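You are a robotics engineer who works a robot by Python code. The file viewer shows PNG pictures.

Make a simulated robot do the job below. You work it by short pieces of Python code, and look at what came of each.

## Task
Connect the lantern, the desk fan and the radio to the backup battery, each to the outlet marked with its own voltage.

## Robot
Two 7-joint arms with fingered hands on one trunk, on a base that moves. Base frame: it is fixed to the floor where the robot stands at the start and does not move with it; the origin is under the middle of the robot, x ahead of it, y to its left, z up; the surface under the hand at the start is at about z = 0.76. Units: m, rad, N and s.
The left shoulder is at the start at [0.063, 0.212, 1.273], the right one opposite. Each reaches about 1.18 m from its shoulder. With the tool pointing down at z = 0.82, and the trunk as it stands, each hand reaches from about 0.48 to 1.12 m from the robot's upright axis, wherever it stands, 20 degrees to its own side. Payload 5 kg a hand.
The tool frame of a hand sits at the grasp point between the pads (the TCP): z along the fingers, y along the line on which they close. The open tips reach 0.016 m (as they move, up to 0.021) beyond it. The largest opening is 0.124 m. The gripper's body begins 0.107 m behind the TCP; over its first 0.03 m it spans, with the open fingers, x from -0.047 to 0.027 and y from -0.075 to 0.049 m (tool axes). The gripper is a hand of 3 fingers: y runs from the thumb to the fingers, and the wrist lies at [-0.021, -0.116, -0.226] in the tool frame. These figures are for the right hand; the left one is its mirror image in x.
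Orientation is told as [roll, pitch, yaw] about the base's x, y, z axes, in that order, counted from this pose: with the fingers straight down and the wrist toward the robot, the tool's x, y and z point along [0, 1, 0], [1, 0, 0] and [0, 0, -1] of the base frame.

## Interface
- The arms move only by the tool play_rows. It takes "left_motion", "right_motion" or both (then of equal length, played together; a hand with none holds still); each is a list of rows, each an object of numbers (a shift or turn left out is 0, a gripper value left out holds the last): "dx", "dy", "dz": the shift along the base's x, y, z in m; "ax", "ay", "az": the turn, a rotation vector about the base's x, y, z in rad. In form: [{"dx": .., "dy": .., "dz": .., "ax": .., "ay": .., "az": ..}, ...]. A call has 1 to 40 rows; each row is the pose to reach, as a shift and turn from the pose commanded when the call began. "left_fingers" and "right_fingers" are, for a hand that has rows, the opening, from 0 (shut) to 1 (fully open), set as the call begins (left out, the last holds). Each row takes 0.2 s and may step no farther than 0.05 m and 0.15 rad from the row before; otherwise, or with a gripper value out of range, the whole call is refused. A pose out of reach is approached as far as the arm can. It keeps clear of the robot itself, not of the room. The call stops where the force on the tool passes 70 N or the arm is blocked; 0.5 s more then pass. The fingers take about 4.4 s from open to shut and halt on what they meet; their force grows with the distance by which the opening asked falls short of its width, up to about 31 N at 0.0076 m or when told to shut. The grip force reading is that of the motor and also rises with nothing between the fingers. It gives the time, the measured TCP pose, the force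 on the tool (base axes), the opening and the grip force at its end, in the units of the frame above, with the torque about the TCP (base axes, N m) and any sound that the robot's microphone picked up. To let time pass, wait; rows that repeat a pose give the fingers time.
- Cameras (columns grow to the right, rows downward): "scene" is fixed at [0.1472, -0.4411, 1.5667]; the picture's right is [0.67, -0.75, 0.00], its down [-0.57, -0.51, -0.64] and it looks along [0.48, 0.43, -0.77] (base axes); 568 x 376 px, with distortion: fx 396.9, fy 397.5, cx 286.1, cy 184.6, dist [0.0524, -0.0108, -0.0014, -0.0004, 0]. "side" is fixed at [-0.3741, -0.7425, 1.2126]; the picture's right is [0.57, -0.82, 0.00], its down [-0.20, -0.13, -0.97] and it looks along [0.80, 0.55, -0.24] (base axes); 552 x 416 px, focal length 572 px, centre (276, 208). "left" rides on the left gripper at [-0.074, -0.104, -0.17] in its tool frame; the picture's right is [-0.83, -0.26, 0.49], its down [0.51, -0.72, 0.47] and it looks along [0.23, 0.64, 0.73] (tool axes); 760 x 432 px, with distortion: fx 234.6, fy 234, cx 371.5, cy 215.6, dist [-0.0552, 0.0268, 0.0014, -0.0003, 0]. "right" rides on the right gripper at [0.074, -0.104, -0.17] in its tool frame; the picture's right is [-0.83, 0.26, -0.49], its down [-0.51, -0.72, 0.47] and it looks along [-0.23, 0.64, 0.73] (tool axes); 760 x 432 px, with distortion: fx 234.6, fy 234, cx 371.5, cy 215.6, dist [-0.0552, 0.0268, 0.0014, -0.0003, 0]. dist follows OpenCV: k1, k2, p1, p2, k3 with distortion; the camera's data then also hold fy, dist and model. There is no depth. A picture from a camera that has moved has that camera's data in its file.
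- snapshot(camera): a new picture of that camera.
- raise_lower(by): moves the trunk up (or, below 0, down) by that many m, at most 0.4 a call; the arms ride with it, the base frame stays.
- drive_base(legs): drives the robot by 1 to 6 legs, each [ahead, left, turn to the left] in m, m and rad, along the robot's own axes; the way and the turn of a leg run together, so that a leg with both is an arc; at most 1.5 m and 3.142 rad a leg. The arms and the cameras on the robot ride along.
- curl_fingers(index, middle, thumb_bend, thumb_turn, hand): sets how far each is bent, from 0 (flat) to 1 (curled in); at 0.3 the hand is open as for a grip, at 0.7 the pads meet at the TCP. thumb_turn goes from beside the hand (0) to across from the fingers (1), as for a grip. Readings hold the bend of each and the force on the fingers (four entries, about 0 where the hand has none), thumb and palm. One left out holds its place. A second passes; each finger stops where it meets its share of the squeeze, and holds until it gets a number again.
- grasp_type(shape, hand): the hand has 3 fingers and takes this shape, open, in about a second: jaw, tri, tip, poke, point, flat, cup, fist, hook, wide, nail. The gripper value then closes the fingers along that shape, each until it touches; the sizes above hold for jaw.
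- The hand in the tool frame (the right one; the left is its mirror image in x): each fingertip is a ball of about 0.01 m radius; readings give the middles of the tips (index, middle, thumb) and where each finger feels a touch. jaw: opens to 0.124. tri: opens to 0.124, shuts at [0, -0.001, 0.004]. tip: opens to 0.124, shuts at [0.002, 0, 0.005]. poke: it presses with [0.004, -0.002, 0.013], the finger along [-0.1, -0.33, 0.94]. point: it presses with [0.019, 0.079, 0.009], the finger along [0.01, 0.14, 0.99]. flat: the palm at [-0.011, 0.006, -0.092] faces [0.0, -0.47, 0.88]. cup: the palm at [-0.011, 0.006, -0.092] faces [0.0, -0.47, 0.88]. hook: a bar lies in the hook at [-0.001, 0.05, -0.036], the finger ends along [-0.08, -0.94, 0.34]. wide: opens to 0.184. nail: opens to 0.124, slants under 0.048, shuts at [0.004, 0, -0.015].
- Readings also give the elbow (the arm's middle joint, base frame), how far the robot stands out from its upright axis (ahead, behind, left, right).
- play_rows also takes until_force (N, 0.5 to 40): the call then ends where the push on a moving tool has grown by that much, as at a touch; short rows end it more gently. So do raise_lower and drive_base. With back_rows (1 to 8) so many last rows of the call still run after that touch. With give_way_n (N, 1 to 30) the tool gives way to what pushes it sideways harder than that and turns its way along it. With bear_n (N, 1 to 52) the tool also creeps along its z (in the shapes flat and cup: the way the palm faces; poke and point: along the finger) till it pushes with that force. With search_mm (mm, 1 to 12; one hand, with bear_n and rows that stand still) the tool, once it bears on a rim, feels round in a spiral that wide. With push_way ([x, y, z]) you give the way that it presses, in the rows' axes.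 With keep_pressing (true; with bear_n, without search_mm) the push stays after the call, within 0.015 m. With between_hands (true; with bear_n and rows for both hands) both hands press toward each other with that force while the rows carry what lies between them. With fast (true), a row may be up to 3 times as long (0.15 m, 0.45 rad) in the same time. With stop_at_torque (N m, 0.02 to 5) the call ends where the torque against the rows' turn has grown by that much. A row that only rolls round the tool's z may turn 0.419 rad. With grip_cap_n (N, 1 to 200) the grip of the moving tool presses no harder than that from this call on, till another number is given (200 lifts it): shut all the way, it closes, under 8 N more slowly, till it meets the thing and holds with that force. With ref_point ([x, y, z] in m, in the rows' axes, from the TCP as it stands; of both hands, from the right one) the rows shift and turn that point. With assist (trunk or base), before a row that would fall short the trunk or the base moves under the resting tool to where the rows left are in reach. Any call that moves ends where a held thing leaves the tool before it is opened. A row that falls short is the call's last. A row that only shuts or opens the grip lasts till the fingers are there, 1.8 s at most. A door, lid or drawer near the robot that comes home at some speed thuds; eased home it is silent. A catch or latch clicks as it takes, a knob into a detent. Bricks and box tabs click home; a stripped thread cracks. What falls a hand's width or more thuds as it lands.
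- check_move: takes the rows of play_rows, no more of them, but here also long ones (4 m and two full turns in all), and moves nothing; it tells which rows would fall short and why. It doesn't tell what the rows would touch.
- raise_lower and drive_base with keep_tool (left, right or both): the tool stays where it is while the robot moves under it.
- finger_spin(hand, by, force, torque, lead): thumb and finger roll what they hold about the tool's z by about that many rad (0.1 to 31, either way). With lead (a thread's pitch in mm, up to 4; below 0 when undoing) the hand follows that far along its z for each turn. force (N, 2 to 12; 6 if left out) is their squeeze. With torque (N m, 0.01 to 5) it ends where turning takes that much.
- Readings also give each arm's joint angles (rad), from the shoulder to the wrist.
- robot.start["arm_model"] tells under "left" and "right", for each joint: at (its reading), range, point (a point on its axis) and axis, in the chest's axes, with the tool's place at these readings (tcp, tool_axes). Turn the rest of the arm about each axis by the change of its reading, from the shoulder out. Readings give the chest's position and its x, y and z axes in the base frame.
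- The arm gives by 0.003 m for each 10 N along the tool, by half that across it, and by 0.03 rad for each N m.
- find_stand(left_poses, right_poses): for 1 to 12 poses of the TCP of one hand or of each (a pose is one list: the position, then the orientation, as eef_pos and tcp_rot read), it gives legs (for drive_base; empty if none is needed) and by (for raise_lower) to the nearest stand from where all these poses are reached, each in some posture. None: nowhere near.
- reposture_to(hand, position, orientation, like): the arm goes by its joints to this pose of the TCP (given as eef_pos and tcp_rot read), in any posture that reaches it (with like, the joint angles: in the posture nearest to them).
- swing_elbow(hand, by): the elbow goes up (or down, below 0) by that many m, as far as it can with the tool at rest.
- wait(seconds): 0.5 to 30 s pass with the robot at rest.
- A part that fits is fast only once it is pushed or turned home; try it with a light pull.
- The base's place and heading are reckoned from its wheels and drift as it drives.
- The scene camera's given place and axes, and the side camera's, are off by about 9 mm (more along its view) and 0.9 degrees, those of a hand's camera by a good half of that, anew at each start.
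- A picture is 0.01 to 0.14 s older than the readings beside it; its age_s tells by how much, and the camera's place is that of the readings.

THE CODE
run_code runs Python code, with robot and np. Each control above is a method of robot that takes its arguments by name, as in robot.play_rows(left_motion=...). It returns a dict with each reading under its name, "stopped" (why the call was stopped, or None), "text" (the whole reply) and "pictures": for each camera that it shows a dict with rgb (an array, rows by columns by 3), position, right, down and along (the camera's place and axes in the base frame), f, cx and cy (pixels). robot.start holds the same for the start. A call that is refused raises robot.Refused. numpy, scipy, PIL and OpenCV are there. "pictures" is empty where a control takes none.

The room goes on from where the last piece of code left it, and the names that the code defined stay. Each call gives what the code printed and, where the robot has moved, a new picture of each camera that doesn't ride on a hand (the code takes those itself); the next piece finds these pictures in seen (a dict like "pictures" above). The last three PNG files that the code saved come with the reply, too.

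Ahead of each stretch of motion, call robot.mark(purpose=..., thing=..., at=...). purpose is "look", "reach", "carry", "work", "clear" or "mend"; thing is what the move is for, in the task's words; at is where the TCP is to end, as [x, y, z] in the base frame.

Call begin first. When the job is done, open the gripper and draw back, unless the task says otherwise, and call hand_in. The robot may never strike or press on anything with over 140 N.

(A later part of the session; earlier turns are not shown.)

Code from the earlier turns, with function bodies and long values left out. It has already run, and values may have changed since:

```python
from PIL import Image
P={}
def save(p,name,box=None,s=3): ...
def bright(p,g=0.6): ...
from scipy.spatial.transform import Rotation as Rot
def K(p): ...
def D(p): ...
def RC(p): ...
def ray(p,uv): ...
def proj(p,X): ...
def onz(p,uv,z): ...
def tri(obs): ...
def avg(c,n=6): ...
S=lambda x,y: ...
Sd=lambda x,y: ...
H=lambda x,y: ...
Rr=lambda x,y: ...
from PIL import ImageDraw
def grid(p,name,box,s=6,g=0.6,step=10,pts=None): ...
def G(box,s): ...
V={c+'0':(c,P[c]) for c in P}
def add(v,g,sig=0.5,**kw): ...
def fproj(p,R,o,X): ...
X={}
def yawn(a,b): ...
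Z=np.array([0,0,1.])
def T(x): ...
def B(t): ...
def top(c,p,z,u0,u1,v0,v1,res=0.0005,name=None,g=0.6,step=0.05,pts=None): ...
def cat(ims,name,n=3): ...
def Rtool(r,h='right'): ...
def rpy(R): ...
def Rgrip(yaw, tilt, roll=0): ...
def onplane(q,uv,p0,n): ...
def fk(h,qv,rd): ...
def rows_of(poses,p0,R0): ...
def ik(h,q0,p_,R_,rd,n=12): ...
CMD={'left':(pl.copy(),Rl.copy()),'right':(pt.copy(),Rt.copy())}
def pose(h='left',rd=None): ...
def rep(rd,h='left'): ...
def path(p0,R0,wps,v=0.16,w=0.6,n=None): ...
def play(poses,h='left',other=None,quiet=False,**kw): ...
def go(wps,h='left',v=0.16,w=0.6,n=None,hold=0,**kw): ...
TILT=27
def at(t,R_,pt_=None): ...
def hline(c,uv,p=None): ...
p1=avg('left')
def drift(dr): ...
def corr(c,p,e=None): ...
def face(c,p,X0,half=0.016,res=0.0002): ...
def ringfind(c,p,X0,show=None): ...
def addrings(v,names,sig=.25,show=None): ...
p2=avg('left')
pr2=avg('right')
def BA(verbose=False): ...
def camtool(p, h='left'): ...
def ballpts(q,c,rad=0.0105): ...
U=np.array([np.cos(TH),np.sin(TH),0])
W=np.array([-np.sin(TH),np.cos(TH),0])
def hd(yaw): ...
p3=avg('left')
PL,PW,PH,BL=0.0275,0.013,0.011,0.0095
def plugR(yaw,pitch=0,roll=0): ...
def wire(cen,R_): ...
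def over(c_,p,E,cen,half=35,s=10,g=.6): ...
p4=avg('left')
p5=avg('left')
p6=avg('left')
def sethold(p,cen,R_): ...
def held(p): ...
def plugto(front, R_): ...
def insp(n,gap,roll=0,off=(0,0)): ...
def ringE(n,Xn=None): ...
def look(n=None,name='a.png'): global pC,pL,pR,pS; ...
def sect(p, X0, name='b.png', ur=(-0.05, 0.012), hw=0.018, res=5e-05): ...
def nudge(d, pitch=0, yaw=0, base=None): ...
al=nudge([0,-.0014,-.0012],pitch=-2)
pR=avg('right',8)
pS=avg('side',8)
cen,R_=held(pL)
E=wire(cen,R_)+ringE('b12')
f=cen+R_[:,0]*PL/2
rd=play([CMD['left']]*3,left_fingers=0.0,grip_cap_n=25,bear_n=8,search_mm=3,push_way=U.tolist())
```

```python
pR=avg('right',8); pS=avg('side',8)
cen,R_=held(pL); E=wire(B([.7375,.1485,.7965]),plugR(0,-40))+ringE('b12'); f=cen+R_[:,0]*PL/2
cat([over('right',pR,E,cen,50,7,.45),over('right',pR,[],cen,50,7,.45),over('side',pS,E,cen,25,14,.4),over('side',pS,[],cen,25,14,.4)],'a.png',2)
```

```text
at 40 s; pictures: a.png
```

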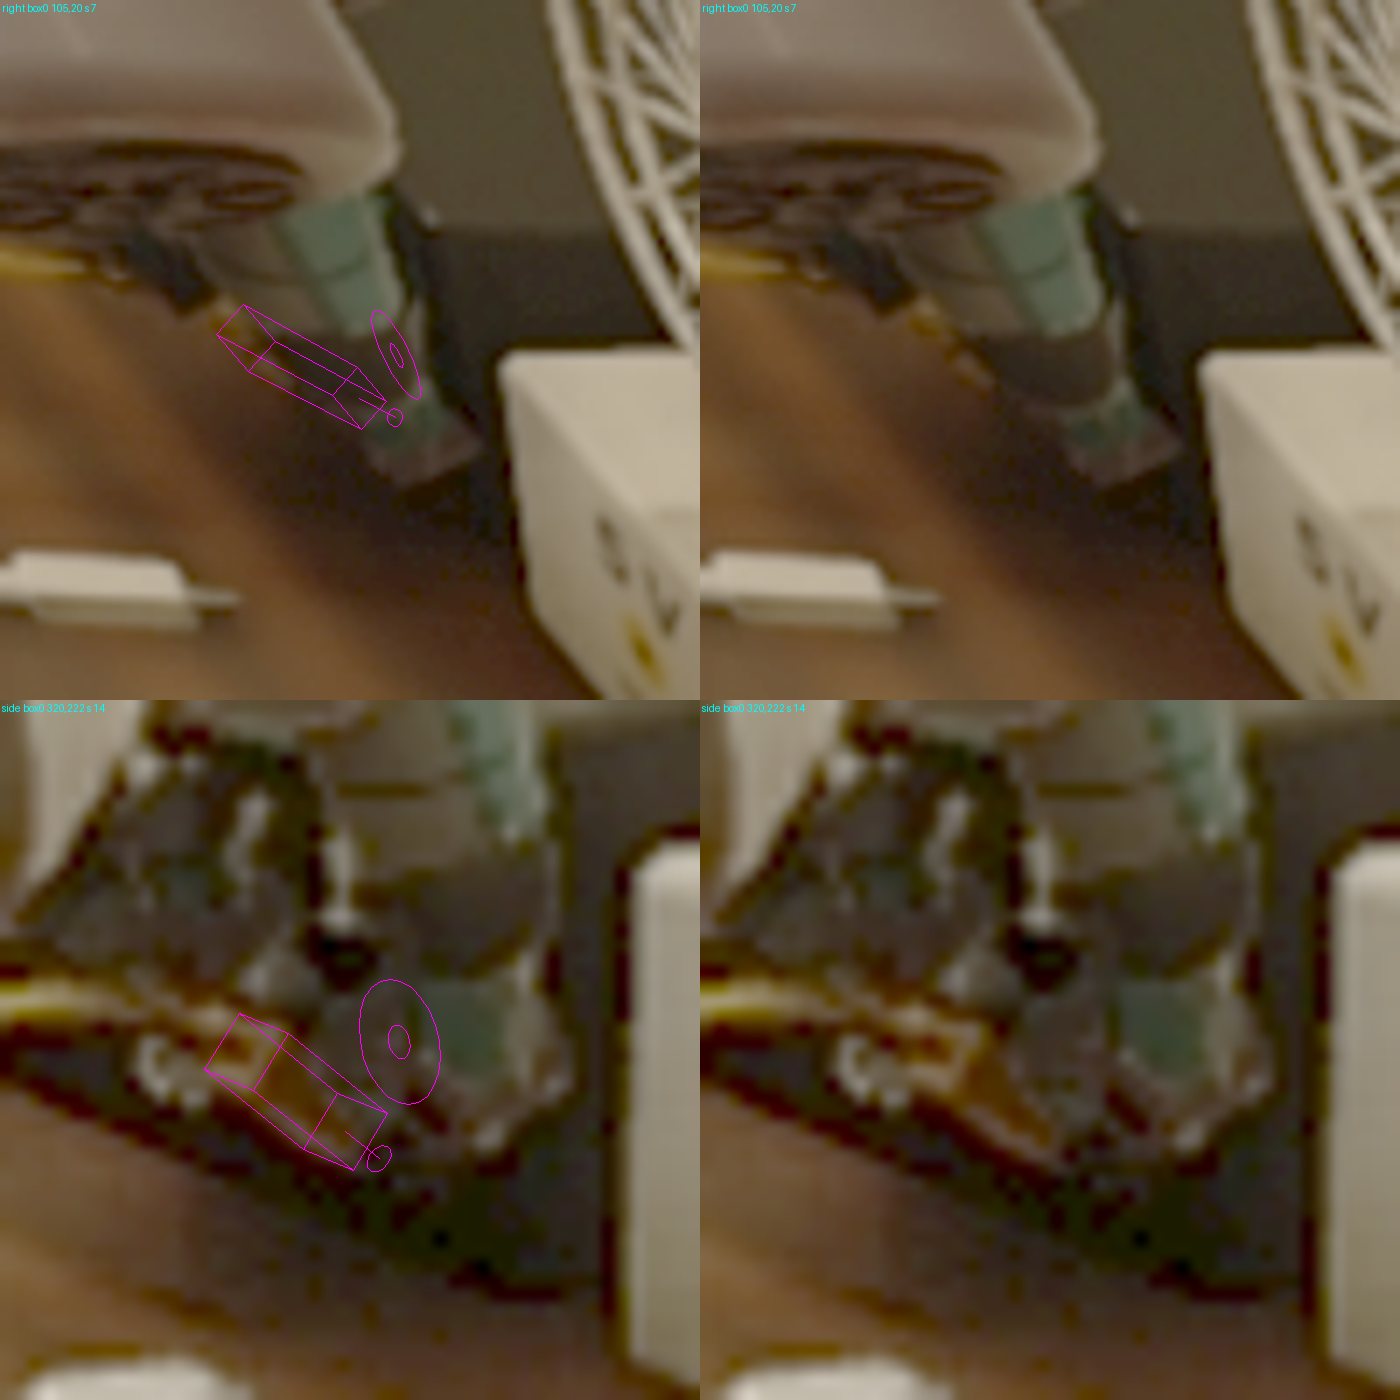

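```python
for v,p in [('left4',p4),('left5',p5),('left6',p6)]:
    V[v]=('left',p); addrings(v,['radio','b5','b9','b12'])
for n in ['radio','b5','b9','b12']: print('left3',n,ringfind('left',p3,X[n])[1]*1000)
BA()
ims=[]
for p,n in [(p3,'b12'),(p4,'b12'),(p6,'b12'),(p2,'lan'),(p1,'fan'),(p1,'b12')]:
    im,a,b=face('left',p,X[n],.0125,.00005); I=Image.fromarray(bright(im,.6)); d=ImageDraw.Draw(I); d.ellipse([250-55,250-55,250+55,250+55],outline='cyan'); ims.append(I)
cat(ims,'a.png',3)
cat([over('right',P['right'],[],X['g2t'],25,12),over('left',p3,[],X['w1t'],25,12),over('left',p2,[],X['g1t'],25,12),over('right',pr2,[],X['g1t'],25,12)],'b.png',2)
```

```text
left4 radio [425.03 139.17] [ 0.   0.7 -1.9]
left4 b5 [448.35 181.57] [ 0.   0.8 -2.1]
left4 b9 [492.03 224.06] [ 0.   0.3 -1.9]
left4 b12 [554.85 285.76] [-0.  -0.3 -1.8]
left5 radio [425.2  138.64] [ 0.  -1.2 -0.2]
left5 b5 [448.62 180.99] [ 0.  -0.8 -0.2]
left5 b9 [492.42 223.42] [-0.  -0.7 -0.1]
left5 b12 [555.47 285.19] [ 0.  -0.6 -0.1]
left6 radio [422.13 165.55] [-0.  -0.6 -1.2]
left6 b5 [442.08 208.64] [ 0.  -0.3 -1.5]
left6 b9 [478.9  250.03] [-0.  -0.5 -1.5]
left6 b12 [529.2  306.86] [-0.  -0.6 -1.4]
left3 radio [-0.      0.4787 -0.3679]
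left3 b5 [ 0.      0.485  -0.4317]
left3 b9 [ 0.      0.2624 -0.2521]
left3 b12 [ 0.      0.1501 -0.1372]
scene0 rms 0.19  []
side0 rms 0.27  []
left0 rms 0.30 [ 0.0001  0.0001  0.     -0.0004  0.0004  0.0002] []
right0 rms 0.39 [-0.     -0.      0.0001 -0.      0.0002 -0.0001] []
side1 rms 0.11  []
left1 rms 0.21 [ 0.     -0.0002 -0.0001  0.0005  0.0003 -0.0004] []
left2 rms 0.29 [-0.0001  0.0002  0.0001 -0.0008 -0.0005  0.0001] []
right2 rms 0.30 [ 0.0001  0.0001 -0.      0.0002 -0.0002 -0.0001] []
left2t rms 0.18 [-0.  0.  0. -0. -0.  0.] []
left3 rms 0.27 [ 0.0001  0.0004  0.0001 -0.0004  0.0004  0.0006] []
left4 rms 0.06 [ 0.0005 -0.0003 -0.0001  0.0006  0.0006 -0.0001] []
left5 rms 0.04 [-0.0004  0.0001  0.0001  0.0002 -0.0006  0.0002] []
left6 rms 0.05 [-0.     -0.0004 -0.0001  0.0005 -0.0001 -0.0004] []
scene [ 0.003   0.0024 -0.0091 -0.0085  0.0016  0.0171]
side [ 0.002   0.0008  0.0028 -0.0061 -0.0068  0.0091]
left [ 0.0003  0.0006 -0.0059 -0.0005  0.0062  0.0048]
right [ 0.0037  0.0026  0.0041  0.0049 -0.0012 -0.0149]
drift [-0.0024 -0.0014  0.0068] face yaw (np.float64(-22.246986136975252), np.float64(0.11008554454860582)) (np.float64(-22.536560601468423), np.float64(0.6193260285697326))
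radio [0.777  0.3265 0.8017]
b5 [0.7573 0.2566 0.8017]
b9 [0.7576 0.2015 0.8017]
b12 [0.7579 0.1465 0.8017]
fan [0.7583 0.0316 0.8017]
lan [ 0.7461 -0.118   0.8017]
y2t [0.6861 0.2349 0.7663]
tFL [0.3891 0.4475 0.7605]
at 40 s; pictures: a.png, b.png
```

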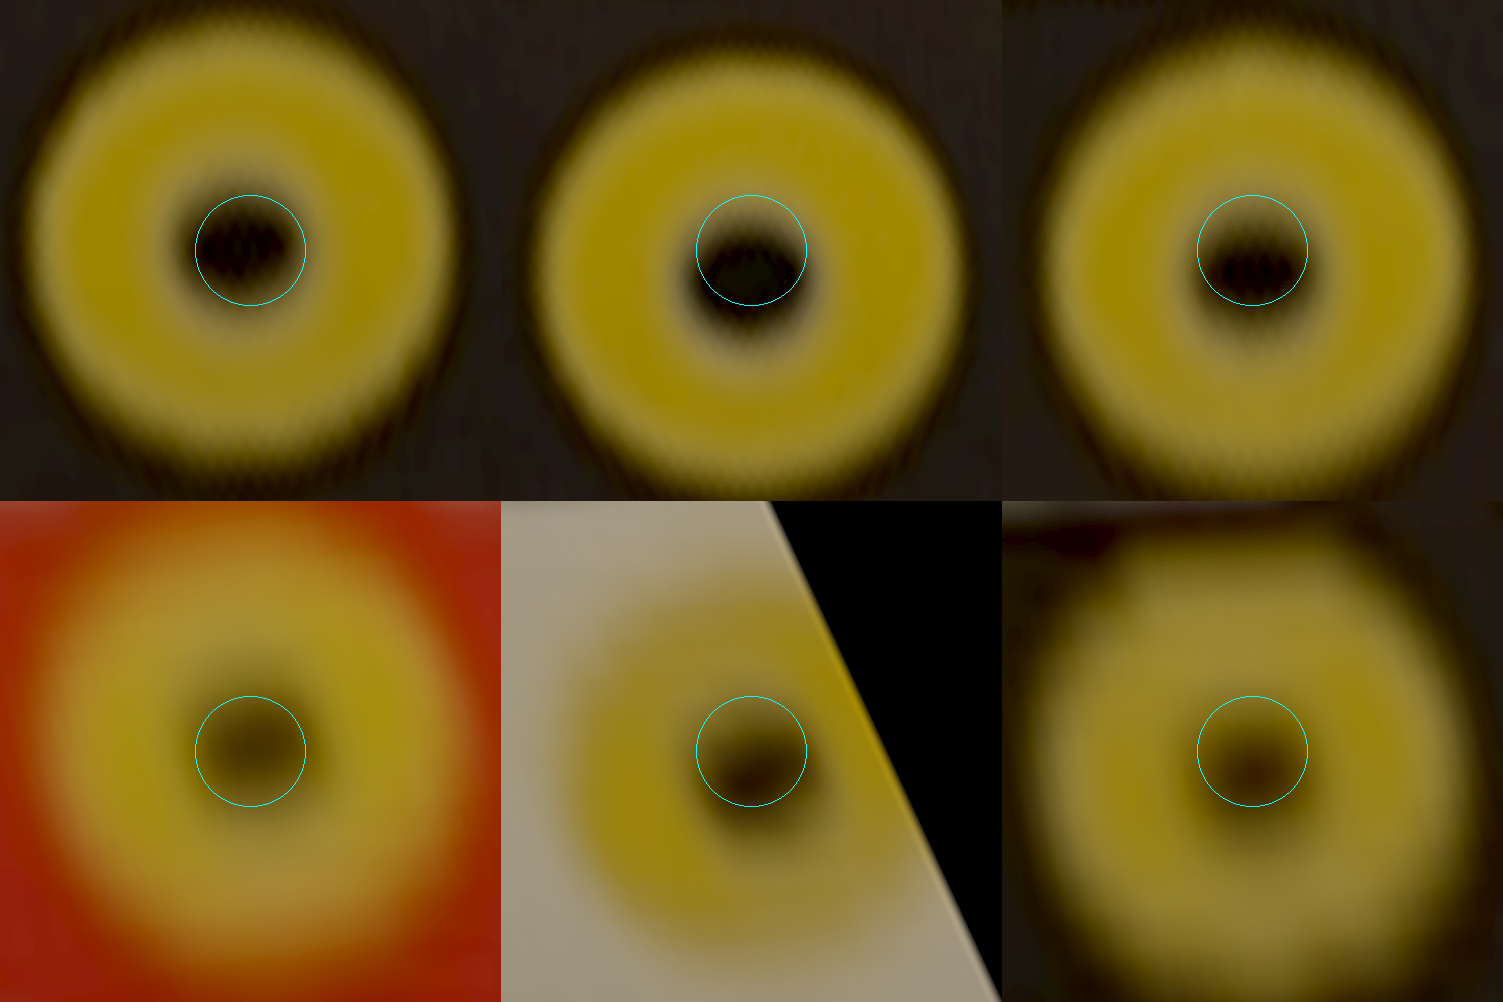

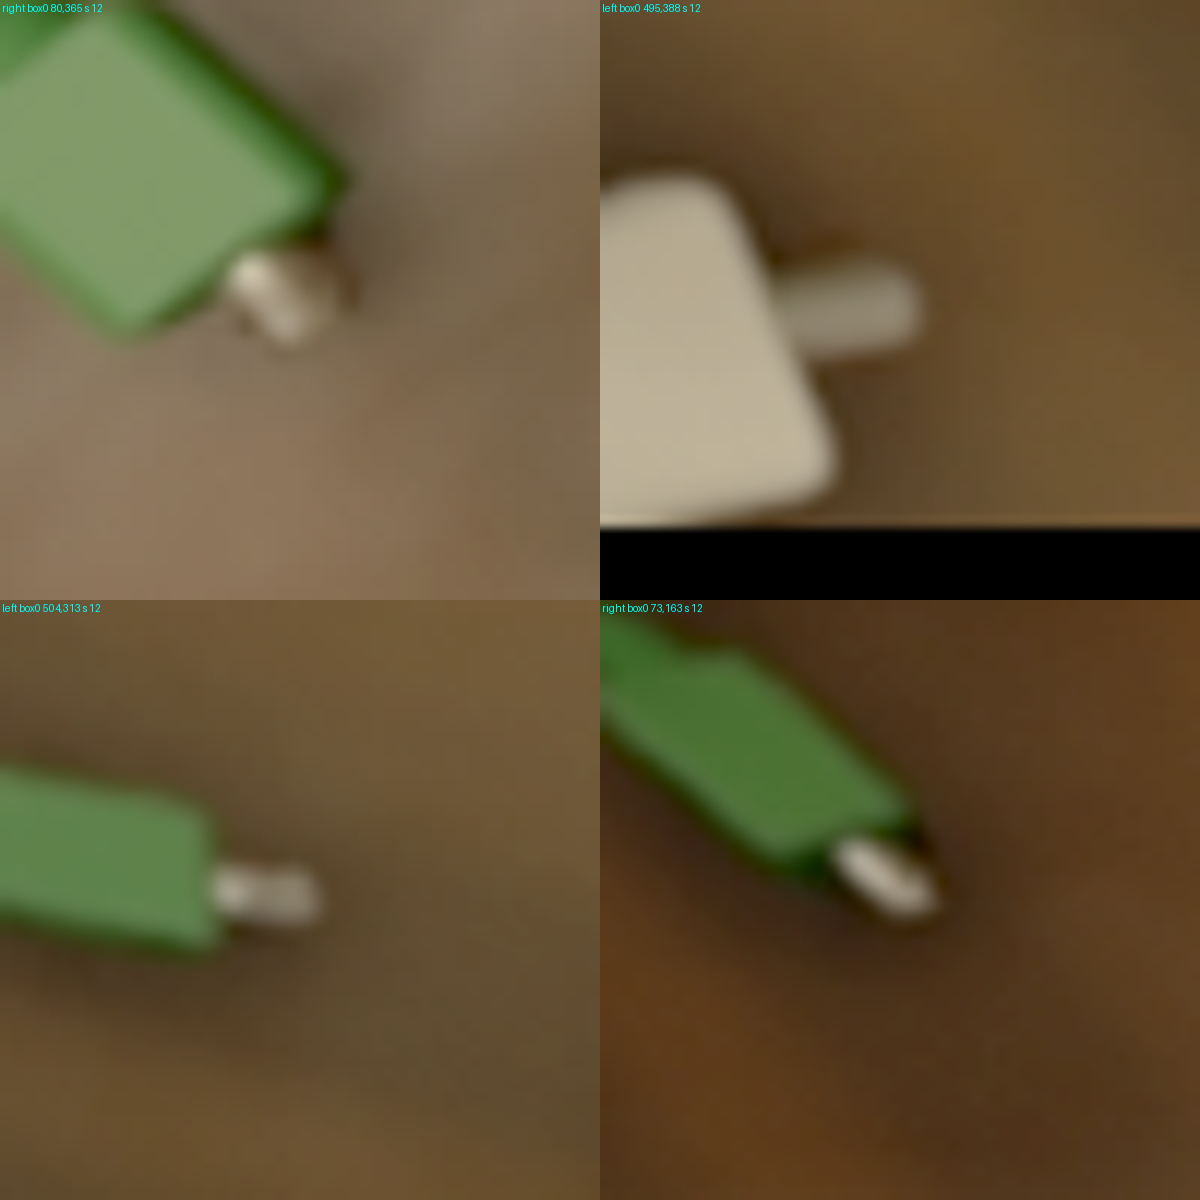

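```python
Rg=Rgrip(9.5,TILT); a_,b_=CMD['left']
end=at([.700,.192,.7735],Rg)
robot.mark(purpose='mend',thing='yellow cable plug',at=end[0].tolist())
rd=go([(a_-U*.014+W*.003,b_),at([.703,.189,.796],Rg),at([.701,.192,.785],Rg)],v=.07,grip_cap_n=10)
look(name='a.png')
```

```text
t 41.7 stop None | tcp [0.7069 0.1911 0.768 ] cmd-meas [-0.0024  0.001   0.0014] rot [ 0.09  0.17 -0.06]
  pinch [0.704  0.1884 0.7826] tips [-0.0065  0.011  -0.0127] [-0.001  -0.0154 -0.0162] open 0.0023 grip 10.1 [12.2, 0.0, 0.0, 0.0, 12.3, 0.0]
  F [ 0.1 -0.8 -0.4] M [0.01 0.01 0.01] elbow [0.173 0.102 0.857] q [0.871, 0.117, -0.506, 1.545, -0.426, -1.621, 1.883]
   left_touch [[-0.0001, 0.0036, -0.0049], None, [0.0041, -0.0085, -0.0052]]
   left joints allow a turn about the tool's z of [6.283, -1.92]
plug front [0.7187 0.1875 0.7781] tip [0.7282 0.1873 0.7782] ypr [-0.8 -0.5 -0.3] socket
at 42 s; pictures: scene, side, a.png
```

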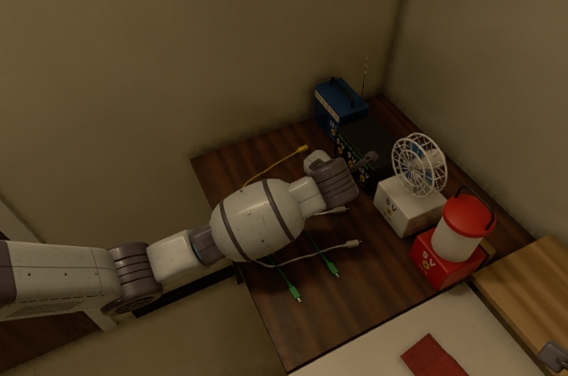

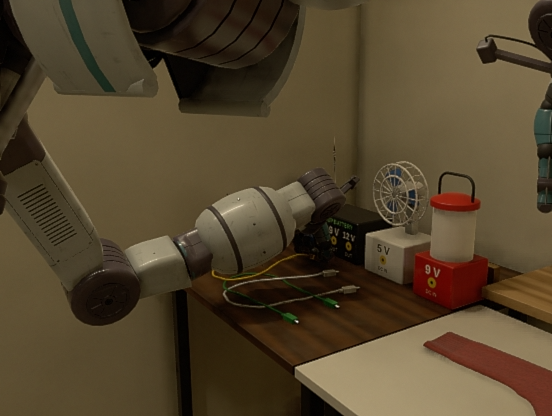

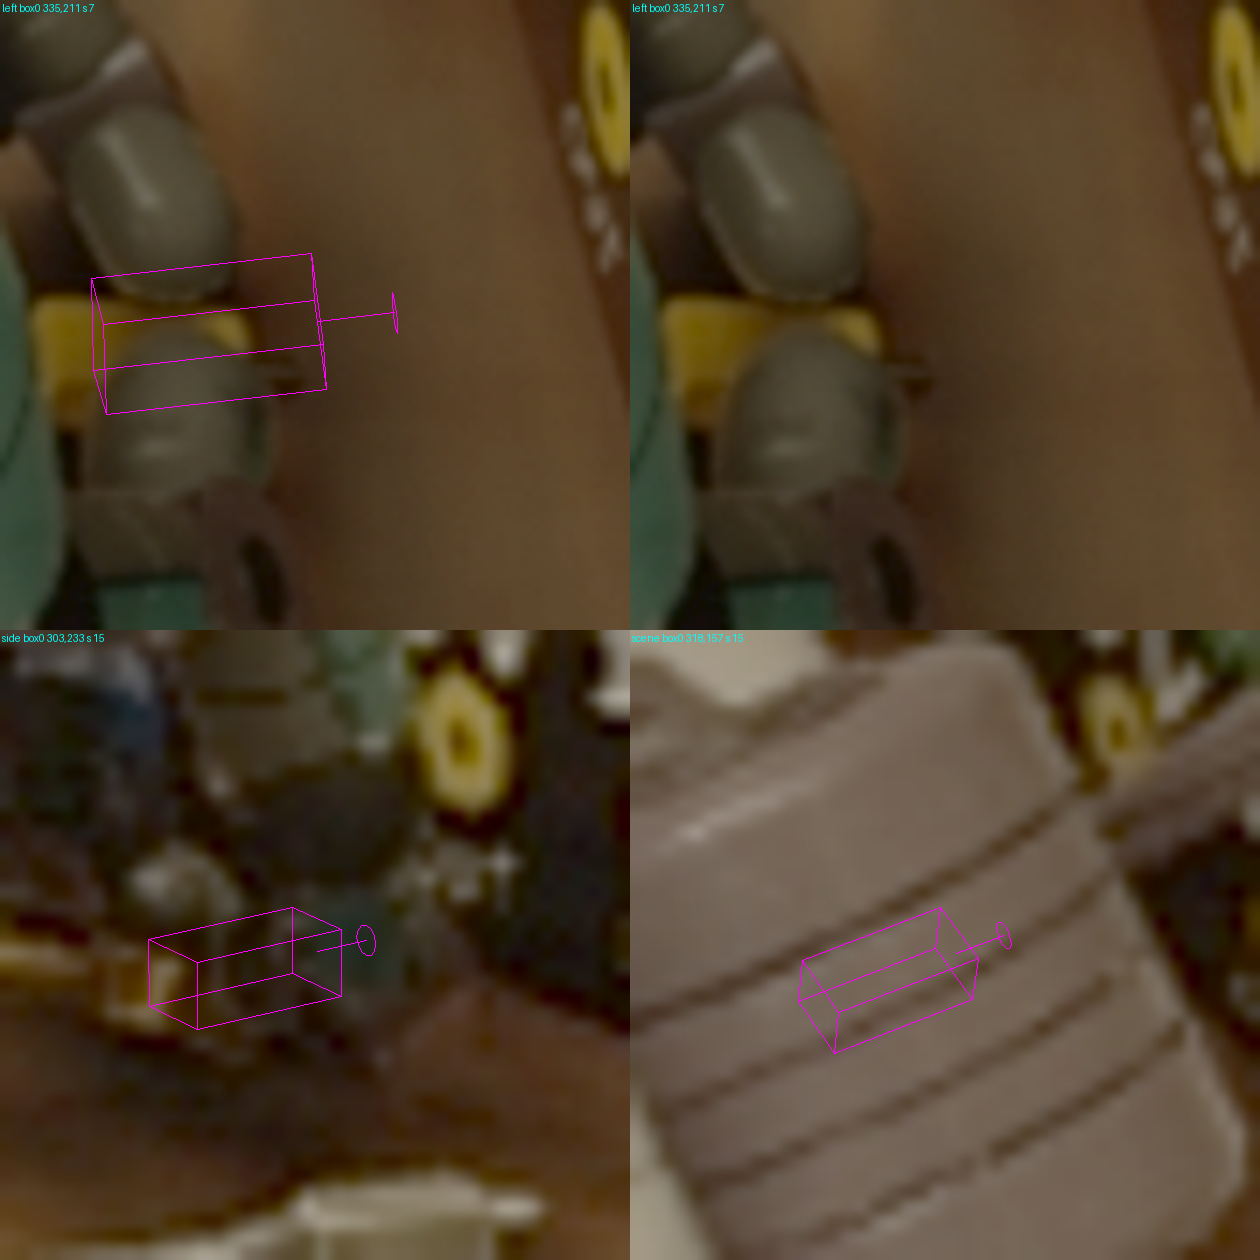

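```python
a_,b_=CMD['left']
rd=play([(a_-Z*.003-U*.001,b_),(a_-Z*.005-U*.002,b_),(a_-Z*.005-U*.003,b_)],left_fingers=0.19)
look(name='a.png')
top('left',pL,0.7715,.66,.74,.15,.23,0.0001,step=.01,name='b.png')
pp_=[robot.snapshot(camera='left')['pictures']['left']['position'] for i in range(5)]; print(np.array(pp_))
```

```text
t 42.8 stop None | tcp [0.703  0.1911 0.7633] cmd-meas [-0.0015  0.001   0.0011] rot [ 0.09  0.17 -0.06]
  pinch [0.6993 0.189  0.7783] tips [-0.005   0.0205 -0.014 ] [-0.0016 -0.0234 -0.0164] open 0.0227 grip 0.1 [0.1, 0.1, 0.0, 0.1, 0.0, 0.0]
  F [-0.4 -0.5  0.6] M [ 0.   -0.01  0.01] elbow [0.172 0.102 0.855] q [0.862, 0.12, -0.506, 1.546, -0.428, -1.616, 1.887]
   left joints allow a turn about the tool's z of [6.283, -1.92]
plug front [0.7168 0.1882 0.7746] tip [0.7263 0.1881 0.7747] ypr [-0.9 -0.5 -0.3] socket 
[[ 0.688  -0.1908  0.9486]
 [ 0.688  -0.1908  0.9486]
 [ 0.688  -0.1908  0.9486]
 [ 0.688  -0.1908  0.9486]
 [ 0.688  -0.1908  0.9486]]
at 43 s; pictures: scene, side, a.png, b.png
```

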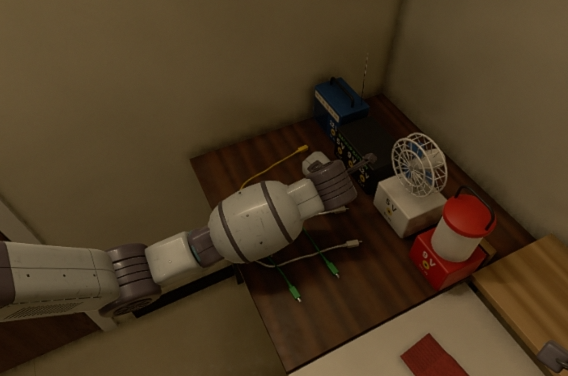

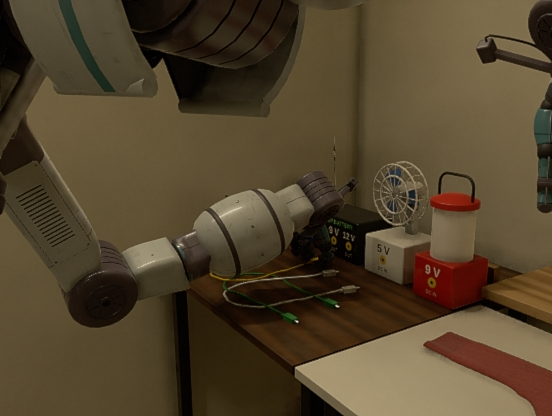

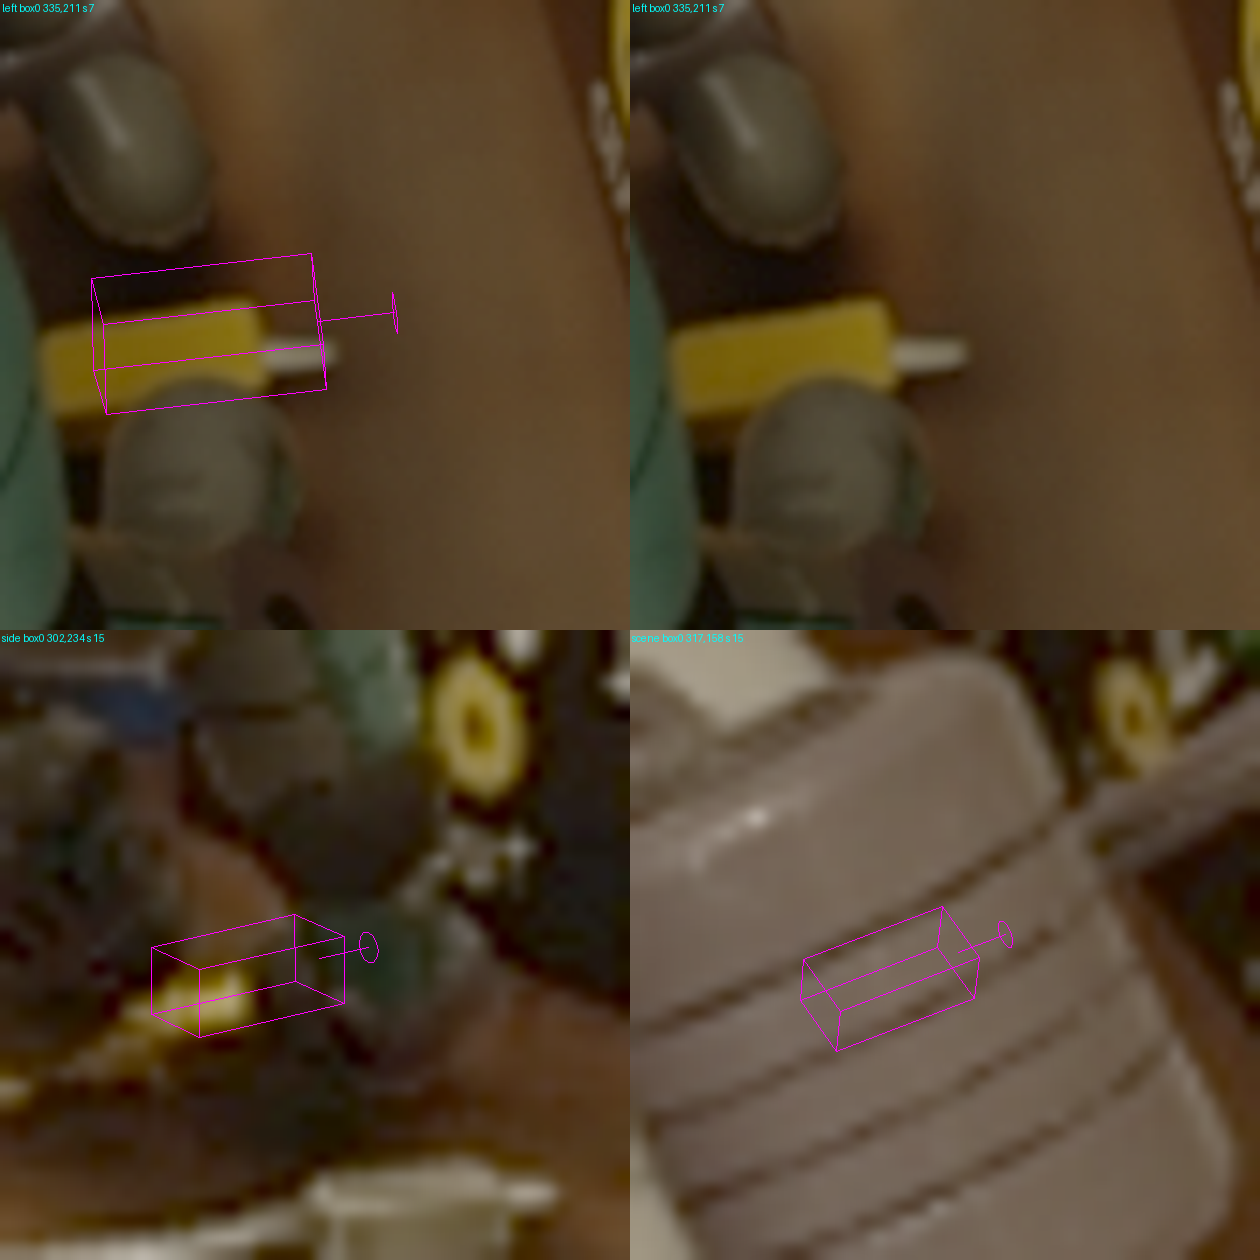

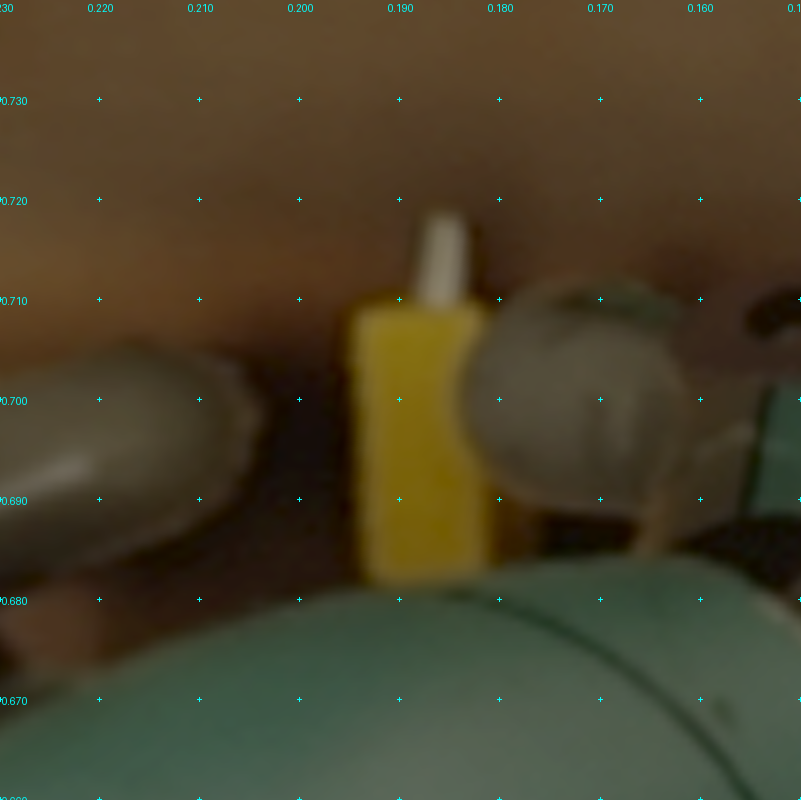

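```python
GOFF=np.array([-0.0047,-0.0015,-0.0094])  # where the plug's middle should lie in the tool frame
def graspose(c,yaw,dz=0,back=0.0):
    Rg=Rgrip(yaw+9.5,TILT); return (B(np.array([c[0],c[1],.766+dz])-hd(yaw)*back)-Rg@GOFF,Rg)
tg=graspose([.6957,.1878],1,-.0025)
rd=go([graspose([.6957,.1878],1,.004),tg],n=5,until_force=3)
rd=play([CMD['left']]*4,left_fingers=0.0,grip_cap_n=15,bear_n=4,push_way=[0,0,-1])
look(name='a.png')
```

```text
t 44.4 stop stopped in row 5 (left hand): the force on the tool changed by as much as was asked; the commanded pose now lies on the row's line, as far along as the tool got | tcp [0.6959 0.1887 0.7553] cmd-meas [-0.0004  0.0006 -0.0023] rot [0.04 0.11 0.03]
  pinch [0.6935 0.1876 0.7706] tips [-0.0056  0.0217 -0.0137] [-0.0037 -0.023  -0.0159] open 0.0239 grip 0.1 [0.0, 0.1, 0.0, 0.0, 0.6, 0.0]
  F [-0.7  0.7 -0.4] M [-0.03  0.01 -0.01] elbow [0.166 0.097 0.85 ] q [0.846, 0.113, -0.506, 1.55, -0.443, -1.618, 1.902]
   left_touch [None, None, [0.0026, -0.0184, -0.0065]]
   left joints allow a turn about the tool's z of [6.283, -1.92]
   stopped in row 5 (left hand) the force on the tool changed by as much as was asked; the commanded pose now lies on the row's line, as far along as the tool got
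t 46.6 stop None | tcp [0.6971 0.1883 0.755 ] cmd-meas [-0.0011  0.0004  0.0003] rot [-0.02  0.11 -0.  ]
  pinch [0.6945 0.1856 0.7713] tips [-0.0067  0.0119 -0.0147] [-0.0028 -0.0164 -0.0171] open 0.0077 grip 15.1 [12.6, 0.1, 0.0, 0.1, 13.8, 0.0]
  F [1.  0.2 3.3] M [-0.01 -0.02  0.  ] elbow [0.168 0.093 0.849] q [0.846, 0.113, -0.506, 1.546, -0.443, -1.614, 1.902]
   left_mean force [0.08, -0.21, 3.56]
   left_touch [[-0.0024, 0.0041, -0.0117], None, [-0.0033, -0.0098, -0.0139]]
   right_mean force [-0.07, -0.11, 0.12]
   left joints allow a turn about the tool's z of [6.283, -1.92]
plug front [0.7098 0.1849 0.7653] tip [0.7193 0.1849 0.7654] ypr [ 0.1 -0.5 -0.4] socket
at 47 s; pictures: scene, side, a.png
```

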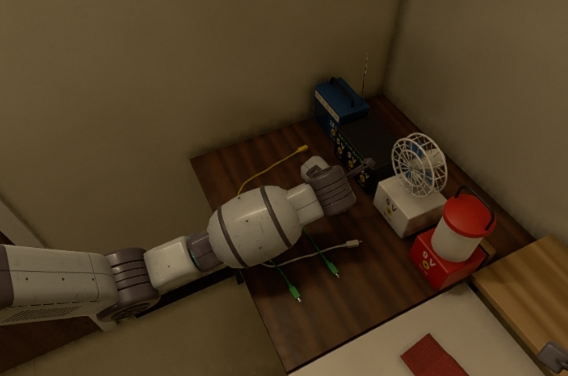

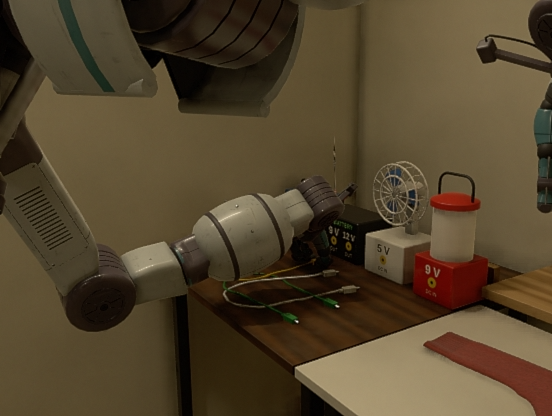

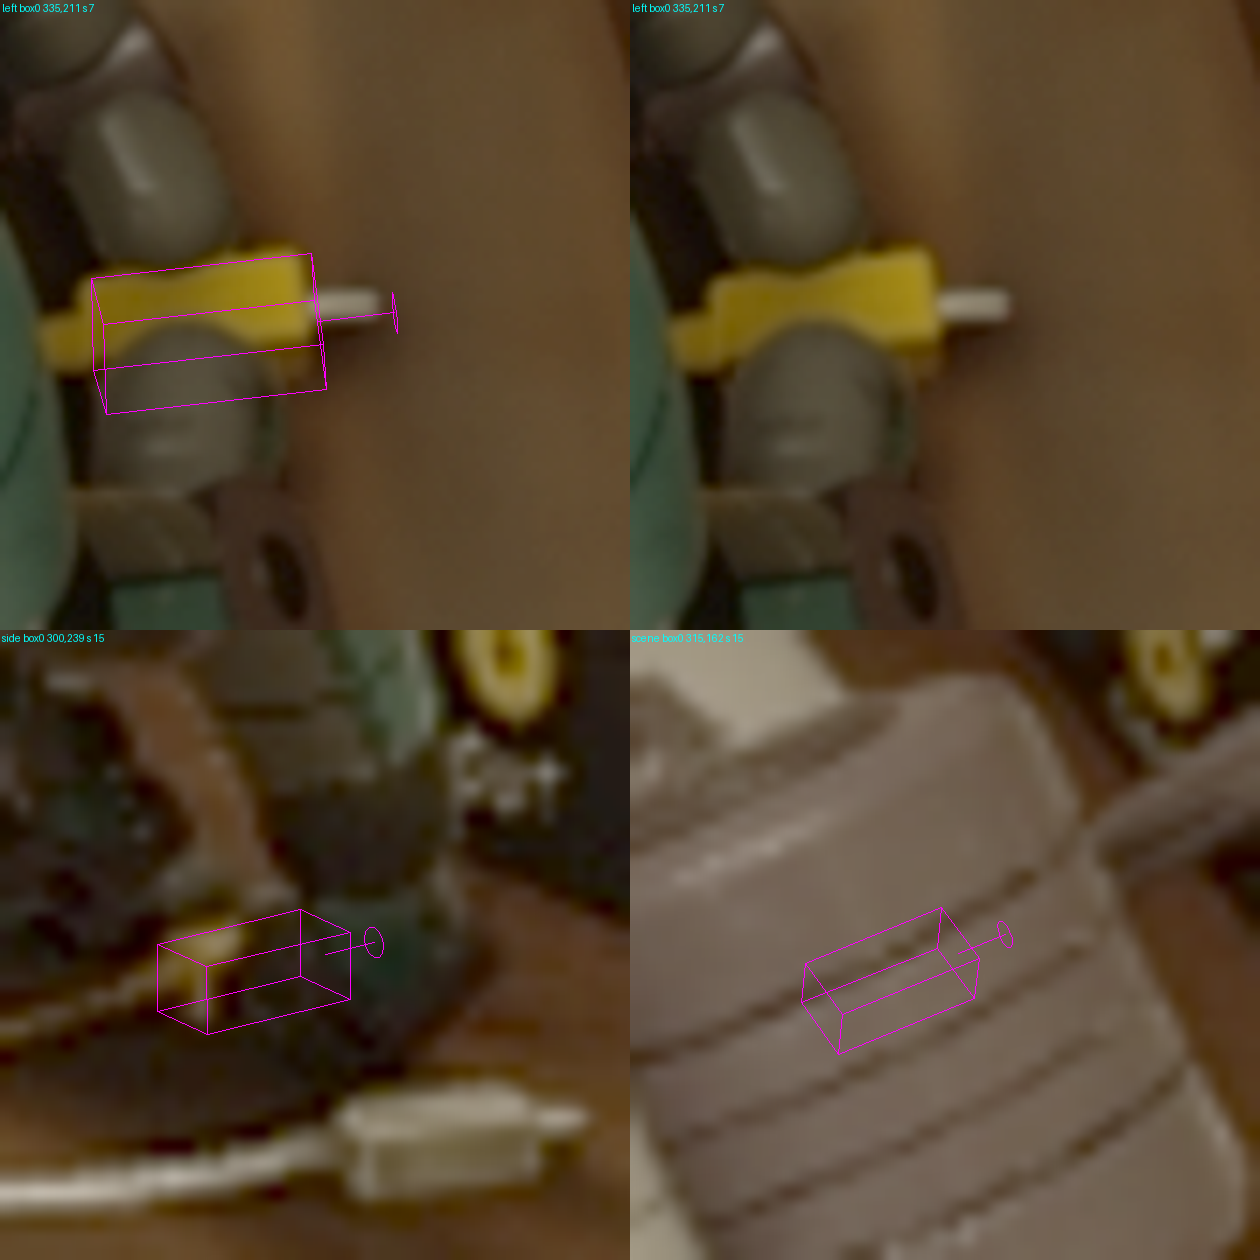

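```python
pT,sT=pL,pS
a_,b_=camtool(pL); print(T(a_))
HOLD=sethold(pL,B([.6948,.1857,.7658]),plugR(1.1)); print(HOLD)
cenT,RT_=held(pT); imT=[over('left',pT,wire(cenT,RT_),cenT,30,10),over('side',sT,wire(cenT,RT_),cenT,12,25,.45)]
tg=insp('b12',BL+.005); mid=insp('b12',BL+.024,off=(.018,-.004)); a_,b_=CMD['left']
robot.mark(purpose='carry',thing='yellow cable plug to the battery 12 V outlet',at=insp('b12',0)[0].tolist())
rd=go([(a_+Z*.014,b_),mid,tg],v=.06)
look('b12'); e=sect(pL,X['b12'])
cen,R_=held(pL); cat(imT+[over('left',pL,wire(cen,R_),cen,30,10),over('side',avg('side'),wire(cen,R_),cen,12,25,.45)],'c.png',2)
```

```text
[0.6955 0.1882 0.7547]
(array([-0.004 , -0.0023, -0.0104]), array([[-0.8773, -0.1466, -0.457 ],
       [-0.1634,  0.9866, -0.003 ],
       [ 0.4513,  0.0721, -0.8894]]))
t 48.7 stop None | tcp [0.7297 0.1504 0.7906] cmd-meas [ 0.0007 -0.0016 -0.    ] rot [-0.01  0.08 -0.19]
  pinch [0.7266 0.1479 0.8067] tips [-0.0057  0.0123 -0.0148] [-0.0028 -0.0164 -0.0171] open 0.0065 grip 6.7 [6.2, 0.0, 0.1, 0.1, 6.1, 0.0]
  F [ 0.3 -0.3 -0.9] M [ 0.01  0.03 -0.05] elbow [0.208 0.075 0.866] q [0.913, 0.045, -0.532, 1.511, -0.468, -1.67, 1.894]
   left_touch [[-0.0054, 0.0043, -0.0141], None, [-0.0047, -0.0093, -0.0149]]
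   left joints allow a turn about the tool's z of [6.283, -1.745]
plug front [0.7417 0.1488 0.8007] tip [0.7512 0.1488 0.8007] ypr [ 0.4 -0.   0.2] socket [0.7579 0.1465 0.8017]
up in picture = [0.     0.8607 0.5091]
ring profile [(18, 9), (17, 5), (16, 8), (15, 10), (14, 12), (13, 12), (12, 13), (11, 16), (10, 17), (9, 19), (8, 21), (7, 21), (6, 22), (5, 24), (4, 25), (3, 25), (2, 25), (1, 25), (0, 24), (-1, 23), (-2, 22), (-3, 20), (-4, 20), (-5, 21), (-6, 21), (-7, 17), (-8, 14), (-9, 11), (-10, 9), (-11, 7), (-12, 7), (-13, 7), (-14, 6), (-15, 6), (-16, 6), (-17, 5)]
at 49 s; pictures: scene, side, a.png, b.png, c.png
```

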